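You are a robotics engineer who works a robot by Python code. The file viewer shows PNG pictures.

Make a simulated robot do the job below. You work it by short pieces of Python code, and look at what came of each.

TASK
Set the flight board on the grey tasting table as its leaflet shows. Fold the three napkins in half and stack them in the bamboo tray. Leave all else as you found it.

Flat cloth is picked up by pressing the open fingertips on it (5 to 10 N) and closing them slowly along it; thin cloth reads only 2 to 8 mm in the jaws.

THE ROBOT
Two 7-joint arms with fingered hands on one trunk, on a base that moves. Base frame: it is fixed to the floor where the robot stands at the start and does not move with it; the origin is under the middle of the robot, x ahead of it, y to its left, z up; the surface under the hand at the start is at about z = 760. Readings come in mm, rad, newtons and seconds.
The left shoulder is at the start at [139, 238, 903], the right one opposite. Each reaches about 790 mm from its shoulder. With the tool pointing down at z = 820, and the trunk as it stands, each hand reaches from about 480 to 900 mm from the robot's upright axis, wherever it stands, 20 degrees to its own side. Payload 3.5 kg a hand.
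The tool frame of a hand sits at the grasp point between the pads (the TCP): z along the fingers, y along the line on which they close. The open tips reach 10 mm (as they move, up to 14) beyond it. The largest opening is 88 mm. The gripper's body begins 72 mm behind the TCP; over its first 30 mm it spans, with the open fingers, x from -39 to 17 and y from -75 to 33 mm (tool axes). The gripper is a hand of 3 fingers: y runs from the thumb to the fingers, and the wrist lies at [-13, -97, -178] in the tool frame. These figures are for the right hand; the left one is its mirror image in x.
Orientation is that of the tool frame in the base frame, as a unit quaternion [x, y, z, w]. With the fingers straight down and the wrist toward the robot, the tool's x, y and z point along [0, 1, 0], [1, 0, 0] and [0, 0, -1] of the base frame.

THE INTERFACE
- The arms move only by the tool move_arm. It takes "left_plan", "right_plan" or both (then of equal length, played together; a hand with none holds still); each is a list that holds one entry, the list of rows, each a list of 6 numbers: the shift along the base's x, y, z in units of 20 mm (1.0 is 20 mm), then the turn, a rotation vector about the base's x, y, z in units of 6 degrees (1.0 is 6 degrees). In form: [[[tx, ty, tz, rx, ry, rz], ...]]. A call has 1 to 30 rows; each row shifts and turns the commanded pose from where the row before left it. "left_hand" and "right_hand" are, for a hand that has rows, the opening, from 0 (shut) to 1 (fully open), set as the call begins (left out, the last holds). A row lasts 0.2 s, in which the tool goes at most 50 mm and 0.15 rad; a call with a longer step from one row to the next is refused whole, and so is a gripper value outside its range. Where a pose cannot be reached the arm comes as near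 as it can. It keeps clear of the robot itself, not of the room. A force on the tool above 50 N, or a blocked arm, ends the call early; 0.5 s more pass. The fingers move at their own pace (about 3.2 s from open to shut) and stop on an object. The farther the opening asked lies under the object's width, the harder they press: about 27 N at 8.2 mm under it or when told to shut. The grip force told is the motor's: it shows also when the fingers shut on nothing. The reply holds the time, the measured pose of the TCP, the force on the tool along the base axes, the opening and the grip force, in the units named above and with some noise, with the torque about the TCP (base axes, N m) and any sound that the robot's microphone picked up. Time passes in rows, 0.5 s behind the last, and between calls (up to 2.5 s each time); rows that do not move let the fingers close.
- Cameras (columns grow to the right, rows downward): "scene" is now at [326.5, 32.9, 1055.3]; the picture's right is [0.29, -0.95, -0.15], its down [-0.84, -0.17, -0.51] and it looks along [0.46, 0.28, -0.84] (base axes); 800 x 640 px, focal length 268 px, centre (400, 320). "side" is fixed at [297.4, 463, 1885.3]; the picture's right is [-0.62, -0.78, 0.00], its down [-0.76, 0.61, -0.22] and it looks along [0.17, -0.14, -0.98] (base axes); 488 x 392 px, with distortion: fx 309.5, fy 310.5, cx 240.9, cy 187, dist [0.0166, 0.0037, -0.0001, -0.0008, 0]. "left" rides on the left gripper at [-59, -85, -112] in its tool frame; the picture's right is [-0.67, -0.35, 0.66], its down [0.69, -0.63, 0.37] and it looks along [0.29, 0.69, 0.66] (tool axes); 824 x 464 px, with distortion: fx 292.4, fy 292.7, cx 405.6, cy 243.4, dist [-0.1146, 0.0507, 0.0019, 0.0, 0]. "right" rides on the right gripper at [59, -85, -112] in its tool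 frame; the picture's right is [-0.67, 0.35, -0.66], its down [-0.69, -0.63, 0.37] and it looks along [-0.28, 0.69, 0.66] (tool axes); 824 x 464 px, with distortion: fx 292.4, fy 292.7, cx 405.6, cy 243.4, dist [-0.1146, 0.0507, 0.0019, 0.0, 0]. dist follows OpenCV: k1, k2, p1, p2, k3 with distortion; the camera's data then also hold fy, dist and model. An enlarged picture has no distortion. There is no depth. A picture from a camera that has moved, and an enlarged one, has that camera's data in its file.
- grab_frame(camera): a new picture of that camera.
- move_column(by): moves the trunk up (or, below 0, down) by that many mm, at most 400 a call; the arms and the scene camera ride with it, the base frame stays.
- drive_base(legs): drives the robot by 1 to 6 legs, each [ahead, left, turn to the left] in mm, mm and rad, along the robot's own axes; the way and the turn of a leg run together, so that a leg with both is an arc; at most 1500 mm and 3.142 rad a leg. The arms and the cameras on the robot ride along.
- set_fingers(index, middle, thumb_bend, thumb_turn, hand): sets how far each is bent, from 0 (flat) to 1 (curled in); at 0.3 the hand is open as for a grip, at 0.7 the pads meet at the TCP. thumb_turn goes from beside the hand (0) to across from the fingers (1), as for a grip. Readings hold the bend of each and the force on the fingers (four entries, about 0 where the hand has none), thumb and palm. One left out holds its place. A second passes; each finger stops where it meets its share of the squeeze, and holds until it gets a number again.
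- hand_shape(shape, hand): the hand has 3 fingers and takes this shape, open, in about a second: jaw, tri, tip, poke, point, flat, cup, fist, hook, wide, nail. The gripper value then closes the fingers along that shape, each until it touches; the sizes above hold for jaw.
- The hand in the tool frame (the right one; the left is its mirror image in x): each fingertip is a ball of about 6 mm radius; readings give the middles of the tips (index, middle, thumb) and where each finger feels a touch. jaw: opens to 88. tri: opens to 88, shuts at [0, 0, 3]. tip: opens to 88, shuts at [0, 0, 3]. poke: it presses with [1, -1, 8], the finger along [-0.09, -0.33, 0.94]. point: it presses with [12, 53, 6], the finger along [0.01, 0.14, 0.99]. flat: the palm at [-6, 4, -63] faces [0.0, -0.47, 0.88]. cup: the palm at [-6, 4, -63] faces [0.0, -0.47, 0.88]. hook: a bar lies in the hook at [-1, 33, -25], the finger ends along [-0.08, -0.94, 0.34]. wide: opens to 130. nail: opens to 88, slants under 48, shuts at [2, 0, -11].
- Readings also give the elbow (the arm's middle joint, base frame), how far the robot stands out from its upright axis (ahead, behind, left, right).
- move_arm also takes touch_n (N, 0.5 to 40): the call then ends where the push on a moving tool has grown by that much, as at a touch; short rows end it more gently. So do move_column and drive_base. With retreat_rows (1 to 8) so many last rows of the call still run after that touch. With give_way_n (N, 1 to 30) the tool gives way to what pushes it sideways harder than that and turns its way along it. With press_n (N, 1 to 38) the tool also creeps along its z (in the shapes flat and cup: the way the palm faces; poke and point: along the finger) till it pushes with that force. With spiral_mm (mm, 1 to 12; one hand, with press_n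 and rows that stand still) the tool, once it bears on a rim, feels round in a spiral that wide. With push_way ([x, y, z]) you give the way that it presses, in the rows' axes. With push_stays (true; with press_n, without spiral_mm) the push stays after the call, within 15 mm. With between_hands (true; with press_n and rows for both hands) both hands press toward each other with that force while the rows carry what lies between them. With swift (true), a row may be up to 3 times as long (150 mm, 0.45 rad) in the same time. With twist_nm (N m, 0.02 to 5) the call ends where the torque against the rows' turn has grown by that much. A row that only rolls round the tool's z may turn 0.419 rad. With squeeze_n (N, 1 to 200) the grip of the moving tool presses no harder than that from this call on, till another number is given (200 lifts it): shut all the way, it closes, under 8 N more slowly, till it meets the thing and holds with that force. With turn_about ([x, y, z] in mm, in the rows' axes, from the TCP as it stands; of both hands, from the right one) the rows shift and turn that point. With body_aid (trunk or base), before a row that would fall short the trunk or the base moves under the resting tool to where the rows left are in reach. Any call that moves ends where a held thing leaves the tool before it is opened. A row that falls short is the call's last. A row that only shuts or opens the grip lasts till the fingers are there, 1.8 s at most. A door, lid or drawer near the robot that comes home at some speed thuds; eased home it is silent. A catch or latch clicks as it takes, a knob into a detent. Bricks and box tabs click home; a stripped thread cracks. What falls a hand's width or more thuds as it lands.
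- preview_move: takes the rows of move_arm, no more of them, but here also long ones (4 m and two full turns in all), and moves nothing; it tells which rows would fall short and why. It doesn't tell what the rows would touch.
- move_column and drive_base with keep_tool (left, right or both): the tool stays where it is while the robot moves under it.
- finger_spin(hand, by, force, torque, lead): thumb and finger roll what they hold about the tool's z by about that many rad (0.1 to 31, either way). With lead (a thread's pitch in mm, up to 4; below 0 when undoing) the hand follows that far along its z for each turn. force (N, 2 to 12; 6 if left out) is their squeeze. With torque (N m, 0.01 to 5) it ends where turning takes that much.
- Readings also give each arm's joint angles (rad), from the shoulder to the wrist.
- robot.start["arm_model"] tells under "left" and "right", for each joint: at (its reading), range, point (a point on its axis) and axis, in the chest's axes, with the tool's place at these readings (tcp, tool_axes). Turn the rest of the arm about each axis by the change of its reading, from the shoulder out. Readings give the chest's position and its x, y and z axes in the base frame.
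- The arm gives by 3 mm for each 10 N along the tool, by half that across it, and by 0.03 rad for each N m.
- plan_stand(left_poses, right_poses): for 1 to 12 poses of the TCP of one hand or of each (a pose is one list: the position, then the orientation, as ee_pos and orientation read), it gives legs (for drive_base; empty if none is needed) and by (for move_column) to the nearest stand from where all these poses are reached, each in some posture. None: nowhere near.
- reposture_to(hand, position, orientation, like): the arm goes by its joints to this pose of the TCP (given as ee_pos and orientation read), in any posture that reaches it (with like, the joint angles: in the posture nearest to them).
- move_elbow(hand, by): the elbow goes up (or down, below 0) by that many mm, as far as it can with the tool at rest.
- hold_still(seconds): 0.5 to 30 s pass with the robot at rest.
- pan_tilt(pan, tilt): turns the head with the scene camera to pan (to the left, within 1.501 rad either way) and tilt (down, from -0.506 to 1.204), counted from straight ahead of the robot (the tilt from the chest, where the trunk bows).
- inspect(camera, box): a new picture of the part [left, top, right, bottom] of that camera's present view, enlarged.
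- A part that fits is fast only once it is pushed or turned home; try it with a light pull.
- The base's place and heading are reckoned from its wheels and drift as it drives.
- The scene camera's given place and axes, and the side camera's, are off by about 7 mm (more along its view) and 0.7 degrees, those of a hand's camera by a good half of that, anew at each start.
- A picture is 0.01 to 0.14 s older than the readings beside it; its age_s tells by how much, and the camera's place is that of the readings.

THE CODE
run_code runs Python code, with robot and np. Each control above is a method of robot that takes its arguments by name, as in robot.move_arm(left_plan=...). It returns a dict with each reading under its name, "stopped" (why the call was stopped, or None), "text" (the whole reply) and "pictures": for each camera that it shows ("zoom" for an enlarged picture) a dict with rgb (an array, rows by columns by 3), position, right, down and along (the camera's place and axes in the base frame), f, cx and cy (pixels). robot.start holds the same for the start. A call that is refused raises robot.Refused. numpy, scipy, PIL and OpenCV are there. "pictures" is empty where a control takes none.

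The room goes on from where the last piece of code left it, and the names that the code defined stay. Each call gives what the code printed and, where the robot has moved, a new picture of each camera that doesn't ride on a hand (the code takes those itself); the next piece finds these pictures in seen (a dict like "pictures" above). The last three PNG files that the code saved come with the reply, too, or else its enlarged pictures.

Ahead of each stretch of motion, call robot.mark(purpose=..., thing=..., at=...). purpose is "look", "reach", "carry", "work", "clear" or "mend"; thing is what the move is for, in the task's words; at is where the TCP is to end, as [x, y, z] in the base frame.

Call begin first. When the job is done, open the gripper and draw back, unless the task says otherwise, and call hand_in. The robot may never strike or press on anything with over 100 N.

Request:
begin()

```text
The code runs in /workdir/runs/start0.
time: 0.0
left_ee_pos: [392.9, 367.2, 997.5]
left_orientation: [0.707, 0.707, -0.001, 0.0]
left_force: [0.0, 0.0, 0.0]
left_ft_torque: [0.0, 0.0, 0.0]
left_gripper_width: 87.6
left_grip_force: 0.0
left_shape: jaw
left_bend: [0.3, 0.3, 0.3, 0.97]
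left_finger forces: [0.1, 0.1, 0.1, 0.0, 0.1, 0.1]
left_fingertips: [[-5.4, 49.0, 1.8], [8.8, 50.1, 2.6], [0.2, -50.7, 1.1]]
left_joint angles: [-0.901, 1.641, 2.334, 2.091, 2.655, -2.124, 1.379]
left_elbow: [130.0, 527.0, 992.0]
right_ee_pos: [475.7, -14.4, 1015.1]
right_orientation: [0.708, 0.706, -0.001, -0.001]
right_force: [0.0, 0.0, 0.0]
right_ft_torque: [0.0, 0.0, 0.0]
right_gripper_width: 87.6
right_grip_force: 0.0
right_shape: jaw
right_bend: [0.3, 0.3, 0.3, 0.97]
right_finger forces: [0.0, 0.1, 0.1, 0.0, 0.0, 0.0]
right_fingertips: [[4.9, 49.1, 2.4], [-9.5, 49.6, 3.5], [0.7, -50.5, 1.5]]
right_joint angles: [2.723, 0.92, -1.189, 1.861, 2.55, -2.29, 2.381]
right_elbow: [390.0, -304.0, 1115.0]
trunk travel left (down, up): [-18.0, 436.0]
robot x, y, heading: [-1.8, -0.9, -0.002]
stands out: [540.0, 250.0, 600.0, 360.0]
chest position: [117.9, 1.2, 906.7]
chest axes: [[0.8771, -0.0006, -0.4803], [0.0, 1.0, -0.0013], [0.4803, 0.0011, 0.8771]]
head pan, tilt: [0.332, 0.548]
at 0 s; pictures: scene, side
```

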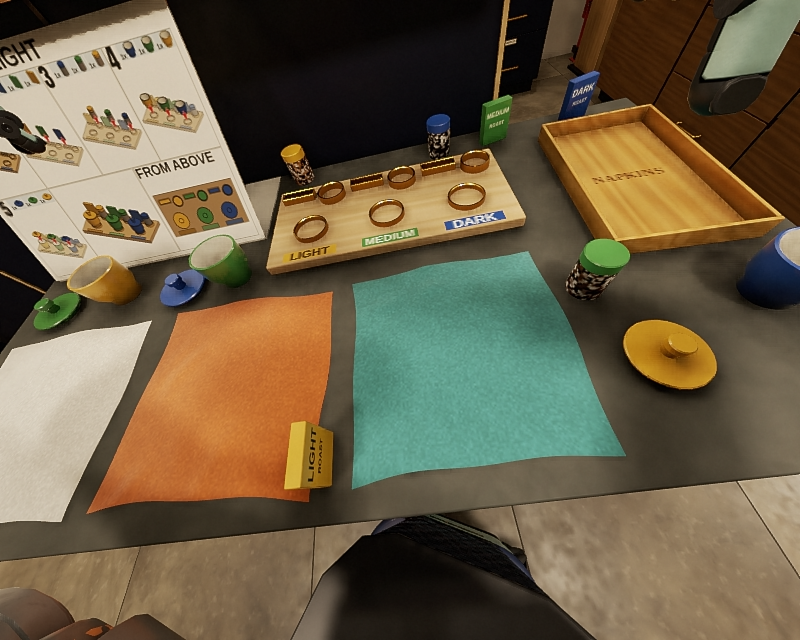

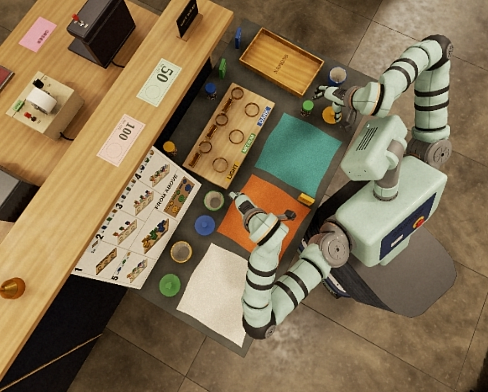

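```python
from PIL import Image
import os
print(robot.start.keys())
print(robot.start['pictures']['scene'].keys())
def save(p,name):
    Image.fromarray(np.asarray(p['rgb']).astype(np.uint8)).save(name)
r=robot.inspect(camera='scene',box=[0,0,280,290]); z1=r['pictures']['zoom']; save(z1,'z1.png'); print(r['text'])
print({k:v for k,v in z1.items() if k!='rgb'}, z1['rgb'].shape)
r=robot.inspect(camera='side',box=[60,135,215,300]); z2=r['pictures']['zoom']; save(z2,'z2.png')
r=robot.inspect(camera='scene',box=[250,60,620,290]); z3=r['pictures']['zoom']; save(z3,'z3.png')
```

```text
dict_keys(['stopped', 'text', 'time', 'left_ee_pos', 'left_orientation', 'left_force', 'left_ft_torque', 'left_gripper_width', 'left_grip_force', 'left_shape', 'left_bend', 'left_finger forces', 'left_fingertips', 'left_joint angles', 'left_elbow', 'right_ee_pos', 'right_orientation', 'right_force', 'right_ft_torque', 'right_gripper_width', 'right_grip_force', 'right_shape', 'right_bend', 'right_finger forces', 'right_fingertips', 'right_joint angles', 'right_elbow', 'trunk travel left (down, up)', 'robot x, y, heading', 'stands out', 'chest position', 'chest axes', 'head pan, tilt', 'pictures', 'arm_model'])
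dict_keys(['position', 'right', 'down', 'along', 'f', 'cx', 'cy', 'age_s', 'rgb'])
2.21 times; it has an f, cx and cy of its own
{'position': array([ 326.5,   32.9, 1055.3]), 'right': array([ 0.2853, -0.9458, -0.155 ]), 'down': array([-0.8421, -0.1701, -0.5118]), 'along': array([ 0.4577,  0.2765, -0.845 ]), 'f': 591.7, 'cx': 882.8, 'cy': 706.2, 'age_s': 0.024} (640, 800, 3)
at 0 s; pictures: z1.png, z2.png, z3.png
```

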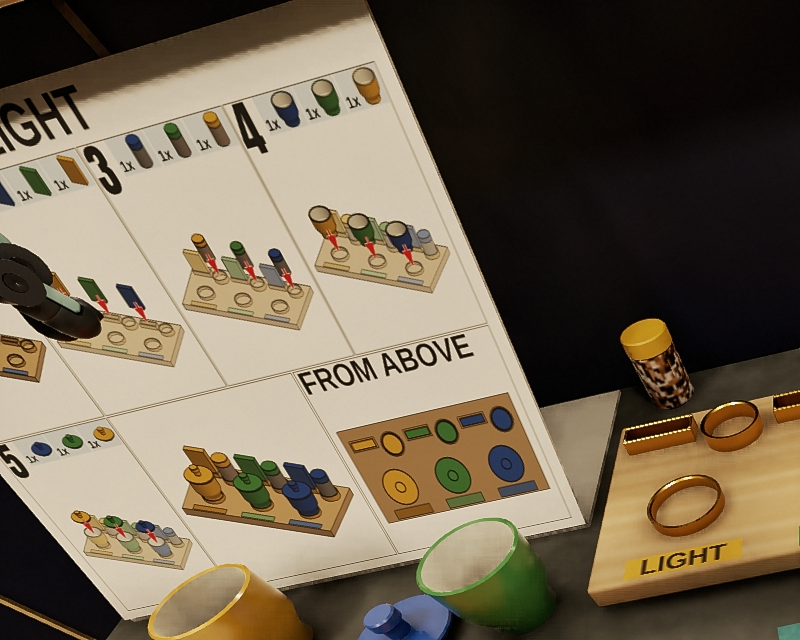

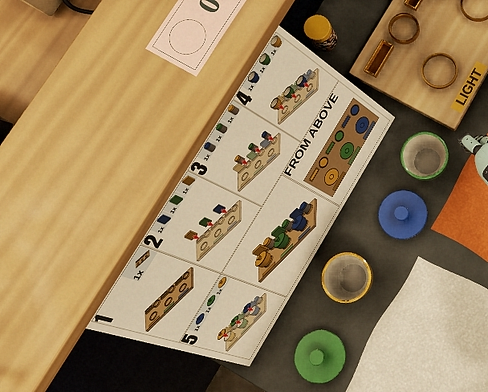

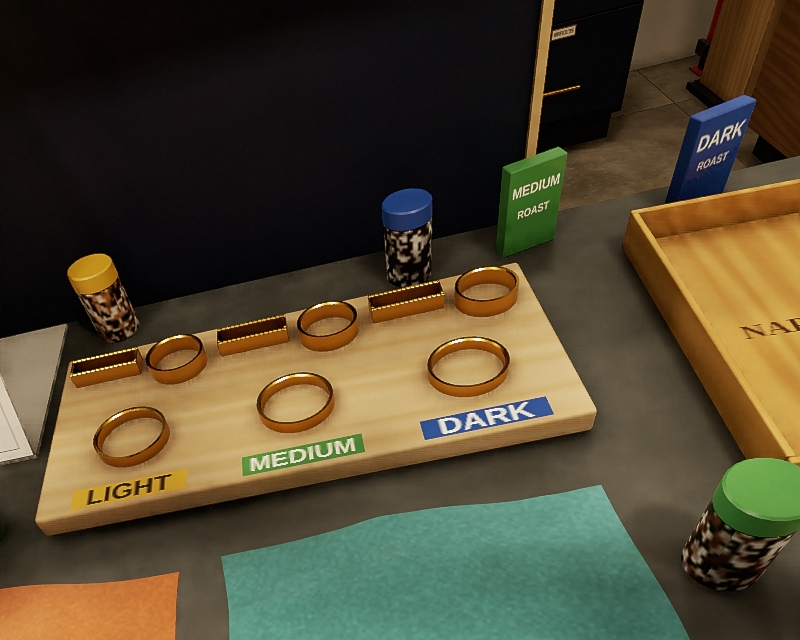

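```python
r=robot.grab_frame(camera='left'); L0=r['pictures']['left']; save(L0,'a.png')
r=robot.grab_frame(camera='right'); R0=r['pictures']['right']; save(R0,'b.png')
print({k:v for k,v in L0.items() if k!='rgb'});print({k:v for k,v in R0.items() if k!='rgb'})
print({k:v for k,v in robot.start['pictures']['side'].items() if k!='rgb'})
r=robot.inspect(camera='scene',box=[60,140,260,270]); z3=r['pictures']['zoom']; save(z3,'c.png')
```

```text
{'position': array([ 307.6,  307.4, 1109.1]), 'right': array([-0.3501, -0.669 , -0.6556]), 'down': array([-0.6287,  0.6867, -0.365 ]), 'along': array([ 0.6944,  0.2844, -0.661 ]), 'f': 292.4, 'cx': 405.6, 'cy': 243.4, 'fy': 292.7, 'dist': array([-0.1146,  0.0507,  0.0019,  0.    ,  0.    ]), 'model': 'radial', 'age_s': 0.022}
{'position': array([ 391. ,   44.4, 1127.2]), 'right': array([ 0.3471, -0.6724,  0.6538]), 'down': array([-0.6324, -0.6826, -0.3662]), 'along': array([ 0.6926, -0.2864, -0.6621]), 'f': 292.4, 'cx': 405.6, 'cy': 243.4, 'fy': 292.7, 'dist': array([-0.1146,  0.0507,  0.0019,  0.    ,  0.    ]), 'model': 'radial', 'age_s': 0.021}
{'position': array([ 297.4,  463. , 1885.3]), 'right': array([-0.6227, -0.7825,  0.    ]), 'down': array([-0.7635,  0.6076, -0.2186]), 'along': array([ 0.1711, -0.1362, -0.9758]), 'f': 309.5, 'cx': 240.9, 'cy': 187.0, 'fy': 310.5, 'dist': array([ 0.0166,  0.0037, -0.0001, -0.0008,  0.    ]), 'model': 'radial', 'age_s': 0.064}
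at 0 s; pictures: a.png, b.png, c.png
```

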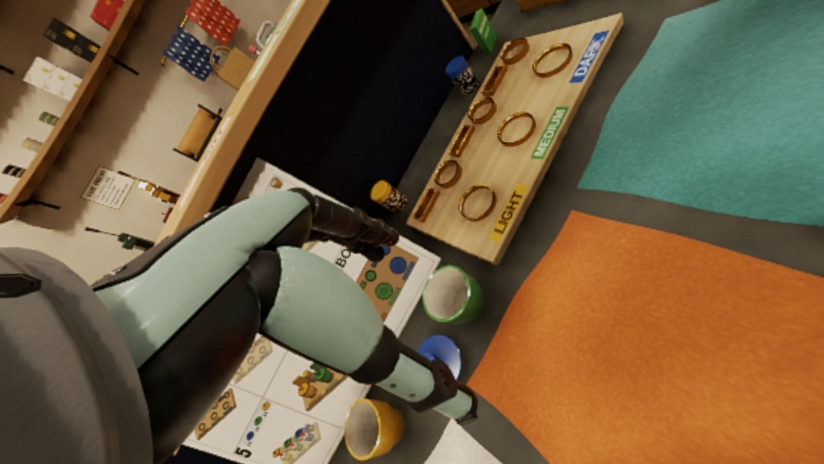

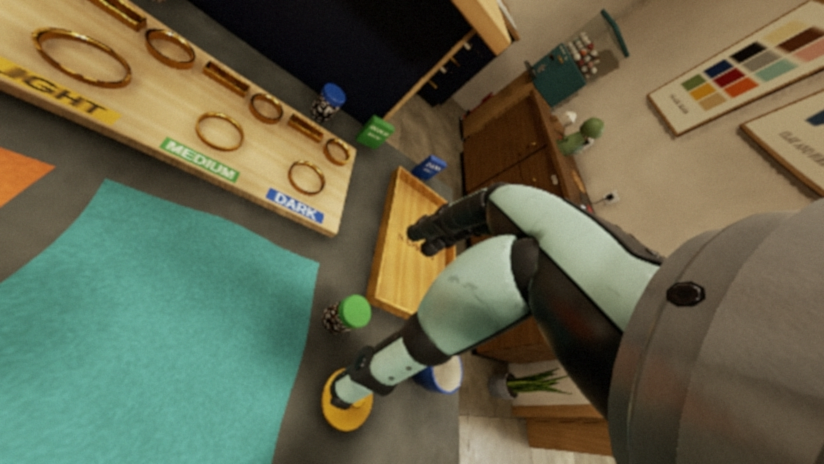

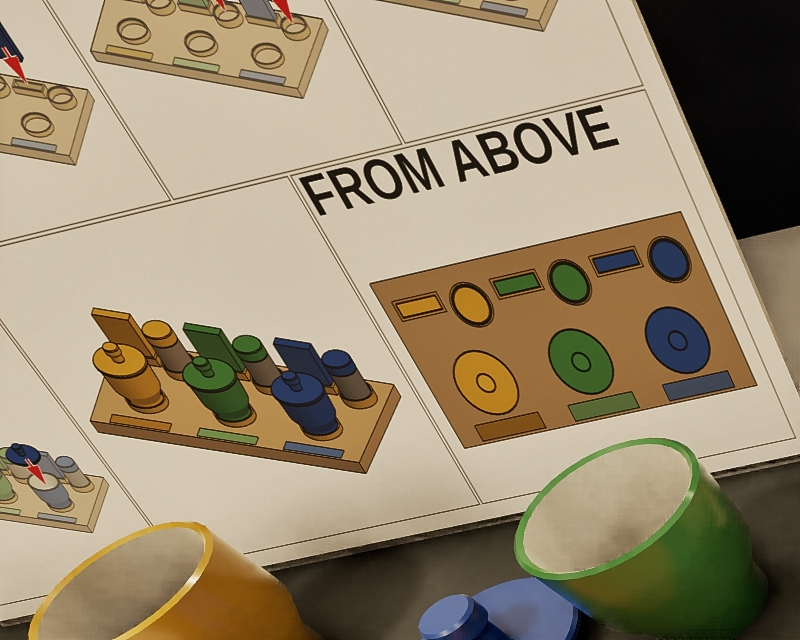

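```python
import cv2
from scipy.spatial.transform import Rotation as Rot
from scipy.optimize import least_squares
np.set_printoptions(precision=1,suppress=True,linewidth=160)
def Kof(p):
    return np.array([[p['f'],0,p['cx']],[0,p.get('fy',p['f']),p['cy']],[0,0,1.]])
def Rof(p):
    M=np.array([p['right'],p['down'],p['along']],float)
    U,_,V=np.linalg.svd(M); return U@V
def proj(p,X):
    X=np.asarray(X,float); sh=X.shape[:-1]
    c=(X.reshape(-1,3)-p['position'])@Rof(p).T
    x=c[:,0]/c[:,2]; y=c[:,1]/c[:,2]
    if 'dist' in p:
        k1,k2,p1,p2,k3=p['dist']; r2=x*x+y*y; q=1+k1*r2+k2*r2*r2+k3*r2**3
        x,y=x*q+2*p1*x*y+p2*(r2+2*x*x), y*q+p1*(r2+2*y*y)+2*p2*x*y
    u=np.stack([p['f']*x+p['cx'],p.get('fy',p['f'])*y+p['cy']],1)
    u[c[:,2]<=0]=-1e4
    return u.reshape(sh+(2,))
def ray(p,uv):
    uv=np.asarray(uv,float).reshape(-1,2)
    if 'dist' in p:
        n=cv2.undistortPointsIter(uv.reshape(-1,1,2),Kof(p),np.array(p['dist'],float),None,None,(3,100,1e-9)).reshape(-1,2)
    else:
        n=(uv-[p['cx'],p['cy']])/p['f']
    d=np.c_[n,np.ones(len(n))]@Rof(p)
    return d/np.linalg.norm(d,axis=1,keepdims=True)
def onz(p,uv,z):
    d=ray(p,uv); t=(z-p['position'][2])/d[:,2]
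    X=p['position']+d*t[:,None]
    return X[0] if np.ndim(uv)==1 else X
def tri(obs):
    A=np.zeros((3,3));b=np.zeros(3)
    for p,uv in obs:
        d=ray(p,uv)[0]; M=np.eye(3)-np.outer(d,d); A+=M; b+=M@p['position']
    X=np.linalg.solve(A,b)
    return X,[np.round(proj(p,X)-uv,1).tolist() for p,uv in obs]
def top(p,z,x0,x1,y0,y1,s=1.0,grid=50):
    # image up = +x, image left = +y
    xs=np.arange(x1,x0,-1/s); ys=np.arange(y1,y0,-1/s)
    XX,YY=np.meshgrid(xs,ys,indexing='ij')
    u=proj(p,np.stack([XX,YY,np.full_like(XX,z)],-1)).astype(np.float32)
    im=cv2.remap(np.ascontiguousarray(p['rgb']).astype(np.uint8),u[...,0],u[...,1],cv2.INTER_CUBIC)
    if grid:
        o=im.copy()
        for x in np.arange(np.ceil(x0/grid)*grid,x1,grid):
            r_=int(round((x1-x)*s)); cv2.line(o,(0,r_),(im.shape[1],r_),(255,255,255),1); cv2.putText(im,str(int(x)),(2,r_-2),0,0.4,(255,255,0),1); cv2.putText(o,str(int(x)),(2,r_-2),0,0.4,(255,255,0),1)
        for y in np.arange(np.ceil(y0/grid)*grid,y1,grid):
            c_=int(round((y1-y)*s)); cv2.line(o,(c_,0),(c_,im.shape[0]),(255,255,255),1); cv2.putText(im,str(int(y)),(c_+2,12),0,0.4,(255,255,0),1);cv2.putText(o,str(int(y)),(c_+2,12),0,0.4,(255,255,0),1)
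        im=cv2.addWeighted(im,0.7,o,0.3,0)
    return im
def sv(im,name): Image.fromarray(im).save(name)
S0=robot.start['pictures']['scene']; D0=robot.start['pictures']['side']
sv(top(S0,760,200,800,-350,800,1.2),'a.png')
r=robot.inspect(camera='side',box=[120,15,370,215]); Dz1=r['pictures']['zoom']
r=robot.inspect(camera='side',box=[110,160,360,360]); Dz2=r['pictures']['zoom']
sv(np.maximum(top(Dz1,760,200,800,-350,800,1.2),top(Dz2,760,200,800,-350,800,1.2)),'b.png')
```

```text
at 0 s; pictures: a.png, b.png
```

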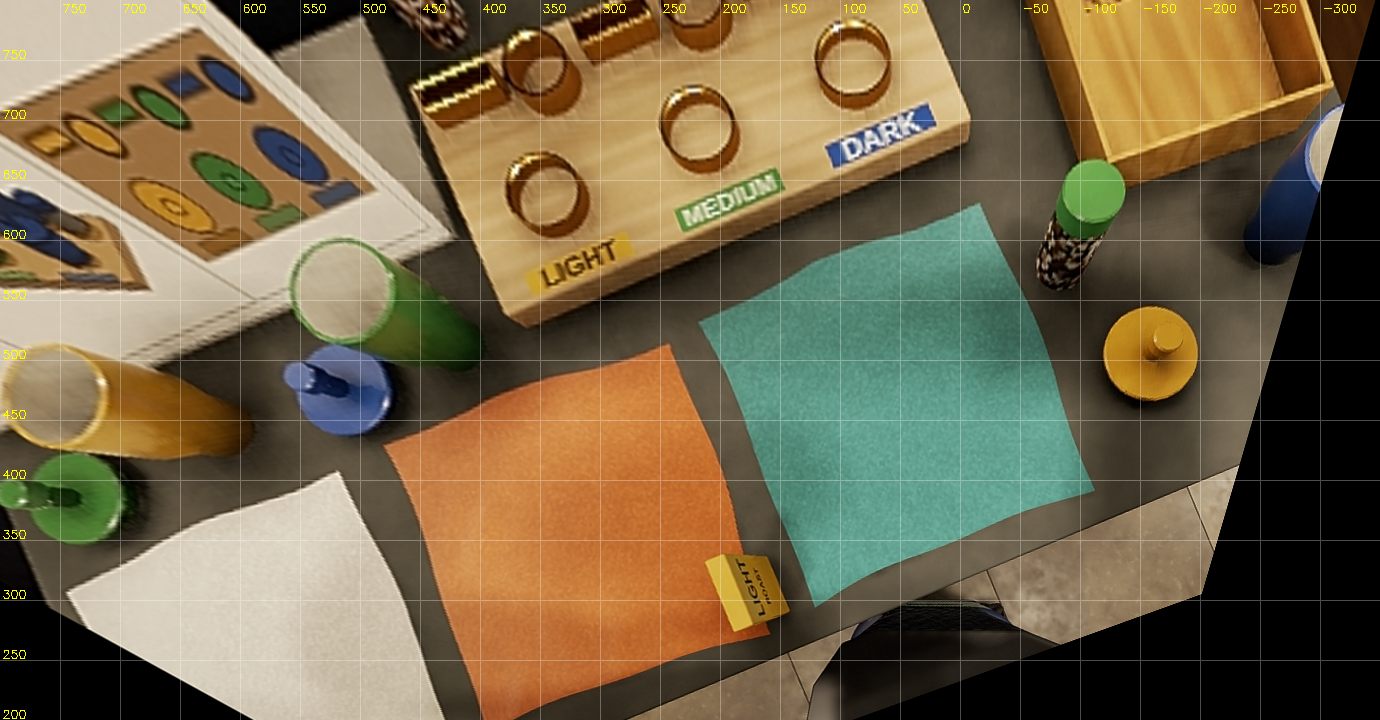

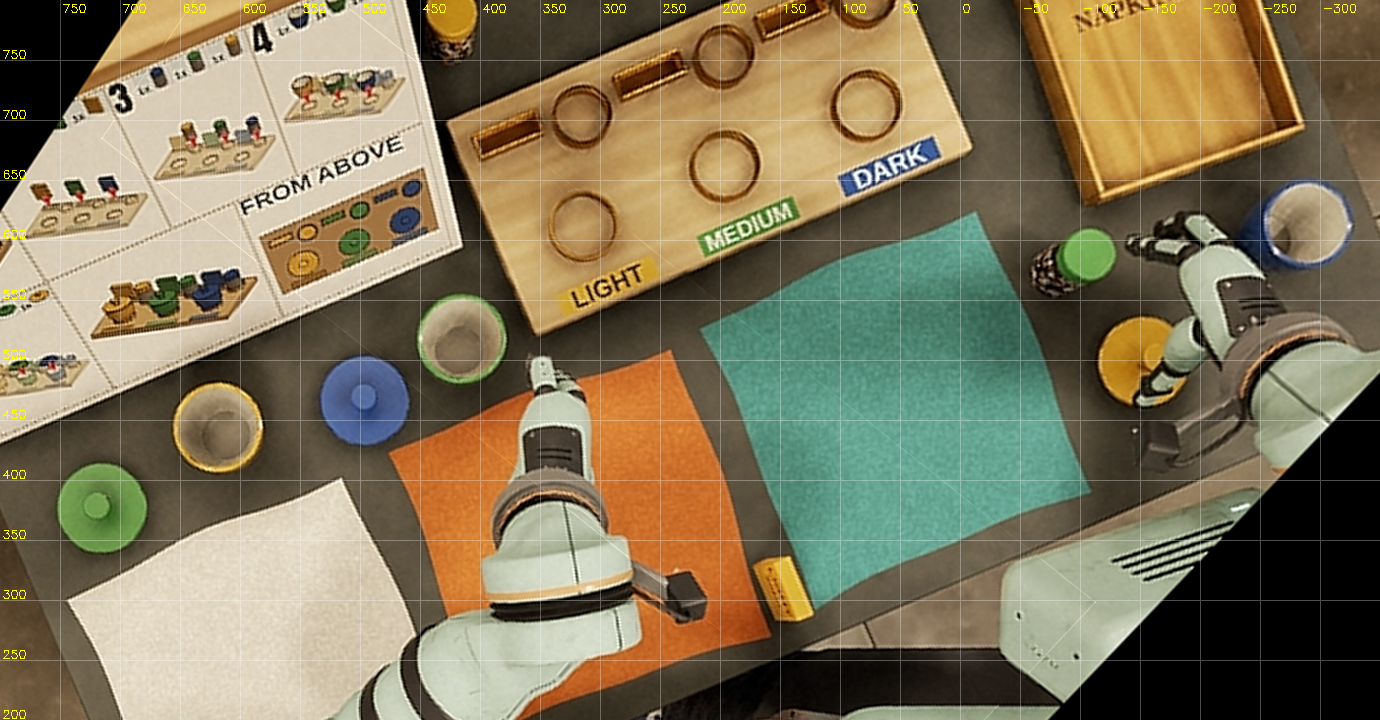

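```python
TH=np.radians(21.5)
def topr(p,z,u0,u1,v0,v1,s=1.0,grid=50,th=None):
    th=TH if th is None else th
    Rz=Rot.from_euler('z',th).as_matrix()
    q=dict(p); q['position']=Rz.T@p['position']
    for k in ['right','down','along']: q[k]=Rz.T@p[k]
    return top(q,z,u0,u1,v0,v1,s,grid)
sv(topr(D0,760,200,1000,-650,750,1.0),'a.png')
r=robot.inspect(camera='side',box=[195,15,295,115]); Dz3=r['pictures']['zoom']; save(Dz3,'b.png')
r=robot.inspect(camera='scene',box=[530,40,800,400]); Sz4=r['pictures']['zoom']; save(Sz4,'c.png')
```

```text
at 0 s; pictures: a.png, b.png, c.png
```

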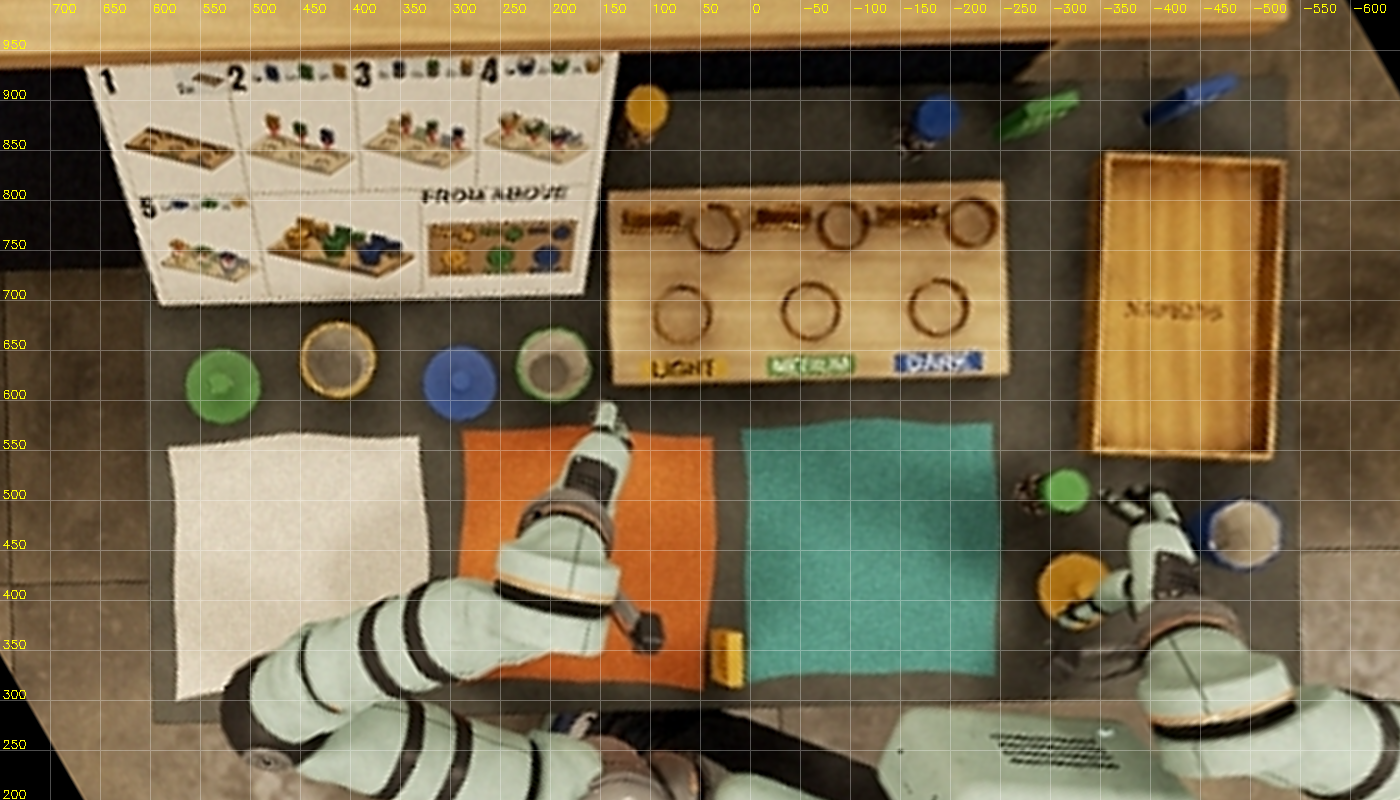

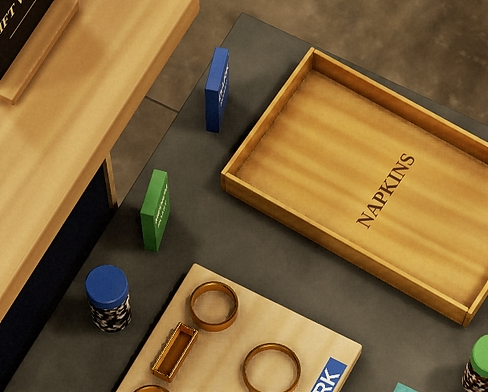

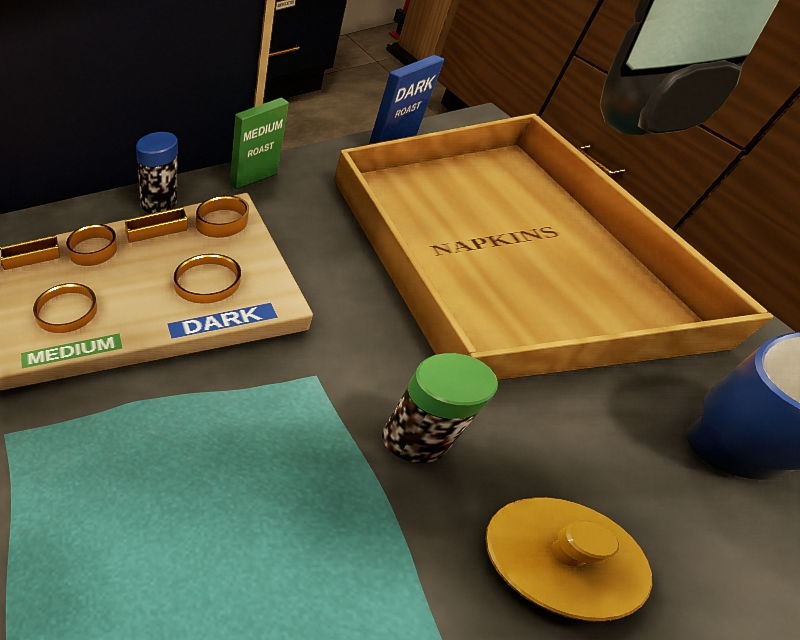

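```python
import time,pickle
SZ={'scene':(800,640),'side':(488,392),'left':(824,464),'right':(824,464)}
TH=np.radians(22.3)
def W(u,v,z=760.):
    return np.array([u*np.cos(TH)-v*np.sin(TH),u*np.sin(TH)+v*np.cos(TH),z])
def T(X):
    X=np.asarray(X,float); return X@Rot.from_euler('z',TH).as_matrix()
def zoomat(cam,p,X,k=6):
    w,h=SZ[cam]; u=proj(p,X); bw,bh=w/k,h/k
    l=np.clip(u[0]-bw/2,0,w-bw); t=np.clip(u[1]-bh/2,0,h-bh)
    r=robot.inspect(camera=cam,box=[float(l),float(t),float(l+bw),float(t+bh)])
    z=r['pictures']['zoom']; z['cam']=cam; return z
t0=time.time()
z=zoomat('side',D0,W(345,20,800)); save(z,'a.png'); print(time.time()-t0,{k:v for k,v in z.items() if k!='rgb'})
z=zoomat('left',L0,W(780,100,790),4); save(z,'b.png'); print({k:v for k,v in z.items() if k!='rgb'})
z=zoomat('scene',S0,W(780,70,790),6); save(z,'c.png'); print({k:v for k,v in z.items() if k!='rgb'})
print(robot.start['arm_model'])
X,e=tri([(R0,(515,38)),(D0,(234,10))]); print(T(X),e)
```

```text
0.5592918395996094 {'position': array([ 297.4,  463. , 1885.3]), 'right': array([-0.6, -0.8,  0. ]), 'down': array([-0.8,  0.6, -0.2]), 'along': array([ 0.2, -0.1, -1. ]), 'f': 1857.6, 'cx': -153.7, 'cy': 135.2, 'age_s': 0.064, 'cam': 'side'}
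{'position': array([ 307.6,  307.4, 1109.1]), 'right': array([-0.4, -0.7, -0.7]), 'down': array([-0.6,  0.7, -0.4]), 'along': array([ 0.7,  0.3, -0.7]), 'f': 1127.6, 'cx': 356.2, 'cy': 381.5, 'age_s': 0.022, 'cam': 'left'}
{'position': array([ 326.5,   32.9, 1055.3]), 'right': array([ 0.3, -0.9, -0.2]), 'down': array([-0.8, -0.2, -0.5]), 'along': array([ 0.5,  0.3, -0.8]), 'f': 1608.1, 'cx': 944.9, 'cy': 1086.3, 'age_s': 0.024, 'cam': 'scene'}
{'left': {'at': [-0.90042, 1.64096, 2.33385, 2.09143, 2.65482, -2.12389, 1.37951], 'range': [[-1.15192, 2.96706], [-0.40143, 2.56563], [-2.56563, 2.56563], [0.03491, 2.51327], [-2.86234, 2.86234], [-2.86234, 2.86234], [-3.00197, 3.00197]], 'point': [[35.5, 171.8, -0.1], [19.8, 237.0, 7.1], [3.6, 324.8, 20.9], [-30.9, 525.8, 81.6], [-16.2, 493.4, 170.7], [21.0, 377.0, 321.8], [71.2, 377.1, 299.4]], 'axis': [[0.0019, -0.955, -0.2966], [0.6245, 0.2328, -0.7455], [0.1798, -0.9718, -0.1529], [0.9767, 0.1949, -0.0904], [-0.1915, 0.5988, -0.7776], [-0.8038, -0.1642, -0.5717], [-0.9127, -0.0012, 0.4087]], 'slides': [False, False, False, False, False, False, False], 'tcp': [191.7, 364.6, 212.9], 'tool_axes': [[-0.0006, 1.0, 0.0016], [0.8757, -0.0003, 0.4829], [0.4829, 0.0017, -0.8757]]}, 'right': {'at': [2.72341, 0.92049, -1.1877, 1.86035, 2.54923, -2.29022, 2.38133], 'range': [[-1.15192, 2.96706], [-0.40143, 2.56563], [-2.56563, 2.56563], [0.03491, 2.51327], [-2.86234, 2.86234], [-2.86234, 2.86234], [-3.00197, 3.00197]], 'point': [[35.7, -174.2, -0.5], [43.7, -230.3, 35.9], [73.2, -260.7, 115.7], [138.4, -305.4, 313.2], [126.9, -218.5, 352.3], [85.5, -30.1, 376.5], [135.7, -30.1, 354.0]], 'axis': [[-0.0007, -0.9557, 0.2944], [0.9157, -0.119, -0.3839], [0.3266, -0.3365, 0.8832], [-0.9369, -0.2388, 0.2555], [-0.213, 0.9691, 0.1246], [0.7006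, 0.6261, 0.3423], [0.9125, 0.0014, -0.4091]], 'slides': [False, False, False, False, False, False, False], 'tcp': [256.2, -17.1, 267.6], 'tool_axes': [[0.0002, 1.0, 0.0039], [0.8759, -0.002, 0.4825], [0.4825, 0.0033, -0.8759]]}}
[ 824.9 -309.6 1079.7] [[1.1, 0.4], [-0.3, 0.4]]
at 0 s; pictures: a.png, b.png, c.png
```

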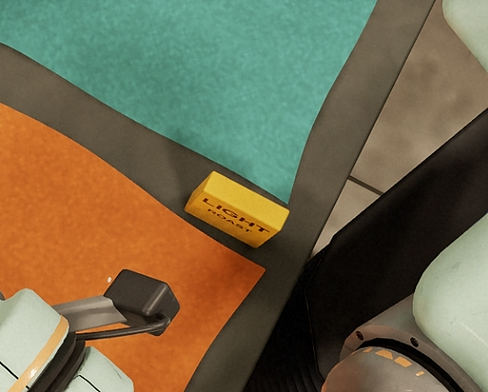

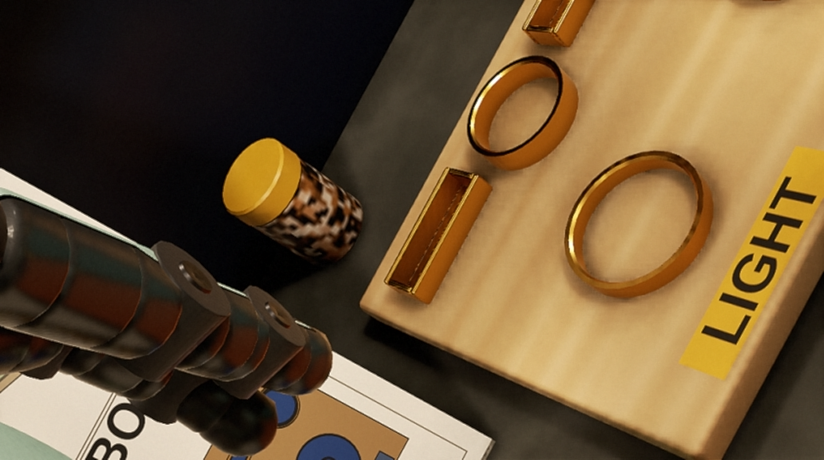

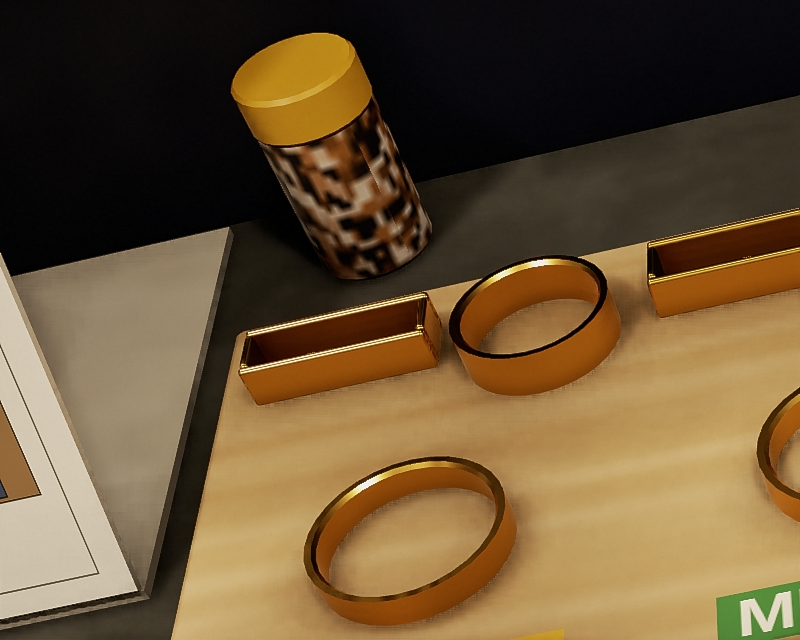

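```python
CORR={c:np.zeros(6) for c in SZ}     # rotvec(rad), shift(mm) in camera axes
DRIFT={0:np.zeros(3)}                # stand -> (dx,dy,dth): world = Rz(dth)*odo + d
STAND=0
def cal(p,corr=None,drift=None):
    c=CORR[p['cam']] if corr is None else corr
    R_=Rof(p); q=dict(p)
    Rn=Rot.from_rotvec(c[:3]).as_matrix()@R_
    pos=p['position']+R_.T@c[3:]
    if p['cam']!='side':
        d=DRIFT[p.get('stand',0)] if drift is None else drift
        Rz=Rot.from_euler('z',d[2]).as_matrix()
        pos=Rz@pos+np.array([d[0],d[1],0]); Rn=Rn@Rz.T
    q['position']=pos; q['right'],q['down'],q['along']=Rn
    return q
for p,c in [(S0,'scene'),(D0,'side'),(L0,'left'),(R0,'right')]: p['cam']=c; p['stand']=0
def zoomat(cam,p,X,k=6):
    w,h=SZ[cam]; u=proj(cal(p),X); bw,bh=w/k,h/k
    if not(0<=u[0]<w and 0<=u[1]<h): return None
    l=np.clip(u[0]-bw/2,0,w-bw); t=np.clip(u[1]-bh/2,0,h-bh)
    r=robot.inspect(camera=cam,box=[float(l),float(t),float(l+bw),float(t+bh)])
    z=r['pictures']['zoom']; z['cam']=cam; z['stand']=STAND; return z
EU=W(1,0,0);EV=W(0,1,0);EZ=np.array([0,0,1.])
def patch(q,X,half,s=3,e1=EU,e2=EV):
    a=np.arange(half*s,-half*s-1,-1)/s
    A,B=np.meshgrid(a,a,indexing='ij')
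    P=X+A[...,None]*e1+B[...,None]*e2
    u=proj(q,P).astype(np.float32)
    return cv2.remap(np.ascontiguousarray(q['rgb']).astype(np.uint8),u[...,0],u[...,1],cv2.INTER_LINEAR)
F={ # name: approx position from side camera
'light':(632,72,780),'medium':(634,-52,780),'dark':(636,-175,780),
't_fl':(570,12,761),'t_fr':(577,-240,761),'t_nl':(319,4,761),'t_nr':(325,-240,761),
'o_fl':(568,288,761),'o_fr':(562,42,761),'o_nr':(311,50,761),
'w_fl':(550,584,761),'w_fr':(562,334,761),
'tray':(690,-420,766),'jy':(865,118,830),'jb':(858,-157,830),'jg':(505,-275,830),'lb':(612,291,795),'lg':(608,525,795),'ly':(412,-305,795)}
F={k:W(*v) for k,v in F.items()}
base={'side':D0,'scene':S0,'left':L0,'right':R0}
ZP={}
for k,X in F.items():
    for c,p in base.items():
        z=zoomat(c,p,X,6 if c=='side' else 4)
        if z is not None: ZP[k,c]=z
def montage(keys,half=35,s=2):
    rows=[]
    for c in base:
        row=[]
        for k in keys:
            if (k,c) in ZP: im=patch(cal(ZP[k,c]),F[k],half,s)
            else: im=np.zeros((2*half*s+1,2*half*s+1,3),np.uint8)
            cv2.drawMarker(im,(half*s,half*s),(255,0,0),0,10,1); cv2.putText(im,k,(2,12),0,0.45,(255,255,255),1)
            row.append(im)
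        rows.append(np.hstack(row))
    return np.vstack(rows)
ks=list(F); sv(montage(ks[:10]),'a.png'); sv(montage(ks[10:]),'b.png')
```

```text
at 0 s; pictures: a.png, b.png
```

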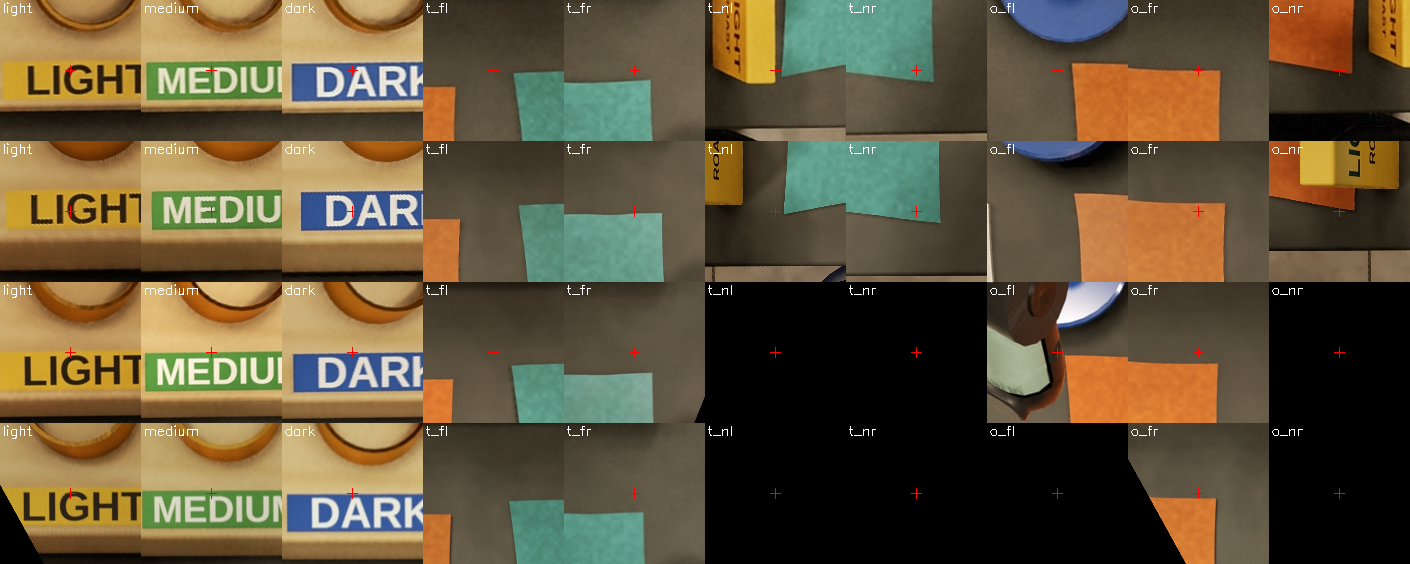

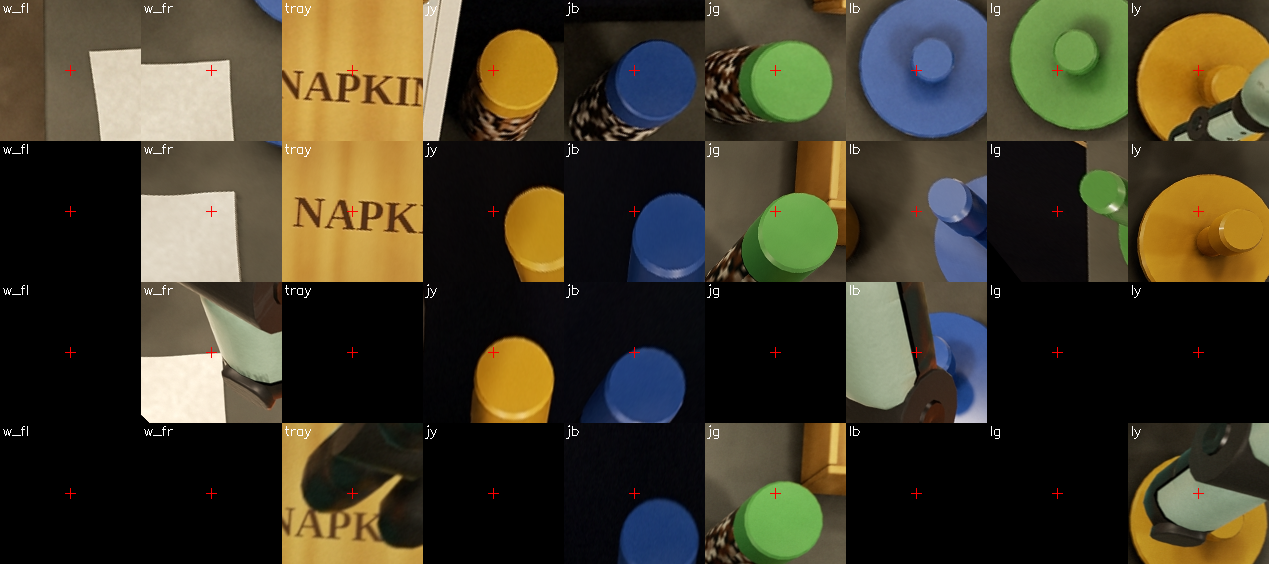

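```python
OBS={}  # (feature, picture id) -> (pic, uv)
cams=list(base)
def click(k,c,x,y,half=35,s=2):
    n=2*half*s+1; i=ks.index(k)%10; j=cams.index(c)
    dx=x-i*n-half*s; dy=y-j*n-half*s
    P=F[k]-dy/s*EU-dx/s*EV
    OBS[k,c]=(ZP[k,c],proj(cal(ZP[k,c]),P))
C={'t_fl':dict(side=(514,73),scene=(519,205),left=(512,365),right=(510,501)),
't_fr':dict(side=(650,80),scene=(661,213),left=(652,373),right=(643,512)),
't_nl':dict(side=(782,75),scene=(784,213)),'t_nr':dict(side=(934,81),scene=(940,222)),
'o_fl':dict(side=(1073,63),scene=(1075,193),left=(1066,354)),
'o_fr':dict(side=(1220,70),scene=(1224,203),left=(1217,364),right=(1215,498)),
'o_nr':dict(side=(1352,73),scene=(1354,210)),
'w_fr':dict(side=(229,60),scene=(235,192),left=(222,353)),
'jy':dict(side=(518,69),scene=(547,228),left=(515,378)),
'jb':dict(side=(656,80),scene=(675,233),left=(645,386),right=(659,538)),
'jg':dict(side=(791,81),scene=(798,231),right=(783,519)),
'lb':dict(side=(932,59),scene=(947,198)),'lg':dict(side=(1076,50),scene=(1100,190)),'ly':dict(side=(1229,85),scene=(1240,229))}
for k,d in C.items():
    for c,xy in d.items(): click(k,c,*xy)
def g32(im): return cv2.GaussianBlur(im.astype(np.float32),(0,0),1.0)
def ncc(refq,q,X,ht,search,s=3,e1=EU,e2=EV,X2=None):
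    X2=X if X2 is None else X2
    a=g32(patch(refq,X,ht,s,e1,e2)); b=g32(patch(q,X2,ht+search,s,e1,e2))
    m=cv2.matchTemplate(b,a,cv2.TM_CCOEFF_NORMED); _,sc,_,(x,y)=cv2.minMaxLoc(m)
    fx=fy=0
    if 0<x<m.shape[1]-1: fx=0.5*(m[y,x-1]-m[y,x+1])/(m[y,x-1]-2*m[y,x]+m[y,x+1])
    if 0<y<m.shape[0]-1: fy=0.5*(m[y-1,x]-m[y+1,x])/(m[y-1,x]-2*m[y,x]+m[y+1,x])
    P=X2-(y+fy-search*s)/s*e1-(x+fx-search*s)/s*e2
    return proj(q,P),sc,P
for k in ['light','medium','dark','tray']:
    F[k]=F[k]-5*EU if k!='tray' else F[k]-9*EU
    OBS[k,'side']=(ZP[k,'side'],proj(cal(ZP[k,'side']),F[k]))
    for c in ['scene','left','right']:
        if (k,c) in ZP and (k,c)!=('tray','right'):
            uv,sc,P=ncc(cal(ZP[k,'side']),cal(ZP[k,c]),F[k],14,20); print(k,c,round(sc,2),T(P)-T(F[k]))
            OBS[k,c]=(ZP[k,c],uv)
PRI={'scene':(np.radians(.5),5,8),'side':(np.radians(.5),5,8),'left':(np.radians(.28),2.8,4),'right':(np.radians(.28),2.8,4)}
FIX={}   # feature -> (pos, sigma3)
def bundle(verbose=True):
    names=sorted({k for k,_ in OBS}); st=[s for s in DRIFT if s!=0]
    x0=np.concatenate([CORR[c]*[1e3,1e3,1e3,1,1,1] for c in cams]+[DRIFT[s]*[1,1,1e3] for s in st]+[F[k] for k in names])
    groups={}
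    for (k,pid),(p,uv) in OBS.items():
        groups.setdefault(k,[]).append((pid,p,ray(p,uv)[0]@Rof(p).T,Rof(p)))
    flat=[(names.index(k),k,pid,p,d,R_) for k,l in groups.items() for pid,p,d,R_ in l]
    fi=np.array([f[0] for f in flat]); ci=np.array([cams.index(f[3]['cam']) for f in flat])
    si=np.array([0 if (f[3]['cam']=='side' or f[3].get('stand',0)==0) else st.index(f[3]['stand'])+1 for f in flat])
    Rs=np.array([f[5] for f in flat]); Ps=np.array([f[3]['position'] for f in flat]); Ds=np.array([f[4] for f in flat])
    sg=np.array([0.5 if f[3]['cam']=='side' else 0.5 for f in flat])
    def res(x,raw=False):
        cc=x[:24].reshape(4,6); dd=np.vstack([np.zeros(3),x[24:24+3*len(st)].reshape(-1,3)]); P=x[24+3*len(st):].reshape(-1,3)
        X=P[fi]; d=dd[si]; X=X-np.c_[d[:,:2],np.zeros(len(d))]; a=-d[:,2]*1e-3
        X=np.c_[np.cos(a)*X[:,0]-np.sin(a)*X[:,1],np.sin(a)*X[:,0]+np.cos(a)*X[:,1],X[:,2]]
        c=np.einsum('nij,nj->ni',Rs,X-Ps)-cc[ci,3:]
        c=Rot.from_rotvec(cc[ci,:3]*1e-3).apply(c)
        n=np.linalg.norm(c,axis=1,keepdims=True)
        e=(c-Ds*n)
        if raw: return e
        out=[(e/sg[:,None]).ravel()]
        for i,cn in enumerate(cams):
            a_,b_,c_=PRI[cn]; out.append(cc[i]/[a_*1e3,a_*1e3,a_*1e3,b_,b_,c_])
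        out.append((dd[1:]/[30,30,50]).ravel())
        for k,(pp,ss) in FIX.items():
            if k in names: out.append((P[names.index(k)]-pp)/ss)
        for grp,ss in SAMEZ:
            zz=np.array([P[names.index(k),2] for k in grp if k in names]); out.append((zz-zz.mean())/ss)
        out.append(((P-x0[24+3*len(st):].reshape(-1,3))/300).ravel())
        return np.concatenate(out)
    sol=least_squares(res,x0,loss='soft_l1',f_scale=2.5)
    x=sol.x
    for i,c in enumerate(cams): CORR[c]=x[6*i:6*i+6]*[1e-3,1e-3,1e-3,1,1,1]
    for i,s in enumerate(st): DRIFT[s]=x[24+3*i:27+3*i]*[1,1,1e-3]
    for i,k in enumerate(names): F[k]=x[24+3*len(st)+3*i:][:3].copy()
    e=np.linalg.norm(res(x,True),axis=1)
    if verbose:
        for c in cams: print(c,np.degrees(CORR[c][:3]).round(2).tolist(),CORR[c][3:])
        for s in st: print('stand',s,DRIFT[s][:2],np.degrees(DRIFT[s][2]).round(2))
        print('rms',np.sqrt((e**2).mean()).round(2),[(f[1],f[2],round(v,1)) for f,v in zip(flat,e) if v>1.0])
    return sol
SAMEZ=[(['light','medium','dark'],0.2),(['jy','jb','jg'],0.4),(['lb','lg','ly'],0.4)]
bundle()
for k in F: print(k,T(F[k]))
```

```text
light scene 0.96 [ 5.9 -1.7  0. ]
light left 0.97 [-4.4  1.5  0. ]
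light right 0.97 [-1.9  2.1  0. ]
medium scene 0.95 [ 5.8 -3.   0. ]
medium left 0.97 [-4.6  0.3  0. ]
medium right 0.97 [-3.   2.2  0. ]
dark scene 0.97 [ 6.1 -5.1  0. ]
dark left 0.98 [-4.3 -1.   0. ]
dark right 0.98 [-4.1  2.7  0. ]
tray scene 0.98 [  6.4 -11.3   0. ]
side [0.15, 0.21, -0.18] [ 5.2  0.1 -1.9]
scene [0.33, 0.49, 0.02] [-1.9  3.6  1. ]
left [-0.0, -0.08, -0.17] [-1.2 -1.1  4.9]
right [-0.17, -0.14, 0.11] [ 0.2  0.1 -1.6]
rms 0.25 []
light [624.3  74.3 781.2]
medium [625.8 -49.4 781.2]
dark [ 627.5 -172.2  781.2]
t_fl [565.8   3.9 761.7]
t_fr [ 568.3 -244.7  761.8]
t_nl [313.8   3.6 761.4]
t_nr [ 316.7 -243.8  764.2]
o_fl [569.6 282.3 762.6]
o_fr [559.   33.6 761.8]
o_nr [307.   46.5 761.2]
w_fl [550. 584. 761.]
w_fr [565.2 327.5 761.1]
tray [ 677.1 -417.   766.2]
jy [867.7 104.3 820.2]
jb [ 854.  -171.2  820.4]
jg [ 496.5 -285.5  820.4]
lb [616.  285.2 791.7]
lg [616.9 519.1 791.7]
ly [ 400.6 -319.5  791.7]
at 0 s; pictures: none, as the robot has not moved
```

```python
G={'sy':W(773,98,795),'ry':W(764,36,795),'sg':W(775,-26,795),'rg':W(766,-88,795),'sb':W(777,-149,795),'rb':W(768,-211,795),
'cy':W(678,72,791),'cg':W(680,-51,791),'cb':W(682,-174,791)}
for k,X in G.items():
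    for c,p in base.items():
        z=zoomat(c,p,X,6 if c in('side','scene') else 4)
        if z is not None: ZP[k,c]=z
def mont(keys,D,cs,half=36,s=4,tick=10):
    rows=[]
    for c in cs:
        row=[]
        for k in keys:
            if (k,c) in ZP: im=patch(cal(ZP[k,c]),D[k],half,s)
            else: im=np.zeros((2*half*s+1,2*half*s+1,3),np.uint8)
            for a in range(-(half//tick)*tick,half+1,tick):
                for b in range(-(half//tick)*tick,half+1,tick):
                    cv2.circle(im,((half+a)*s,(half+b)*s),1,(0,255,255),-1)
            cv2.drawMarker(im,(half*s,half*s),(255,0,0),0,10,1); cv2.putText(im,k+' '+c,(2,12),0,0.45,(255,255,255),1)
            row.append(im)
        rows.append(np.hstack(row))
    return np.vstack(rows)
sv(mont(['sy','sg','sb'],G,cams[:3],36,5),'a.png');sv(mont(['ry','rg','rb'],G,cams[:3],36,5),'b.png');sv(mont(['cy','cg','cb'],G,cams[:3],36,5),'c.png')
```

```text
at 0 s; pictures: a.png, b.png, c.png
```

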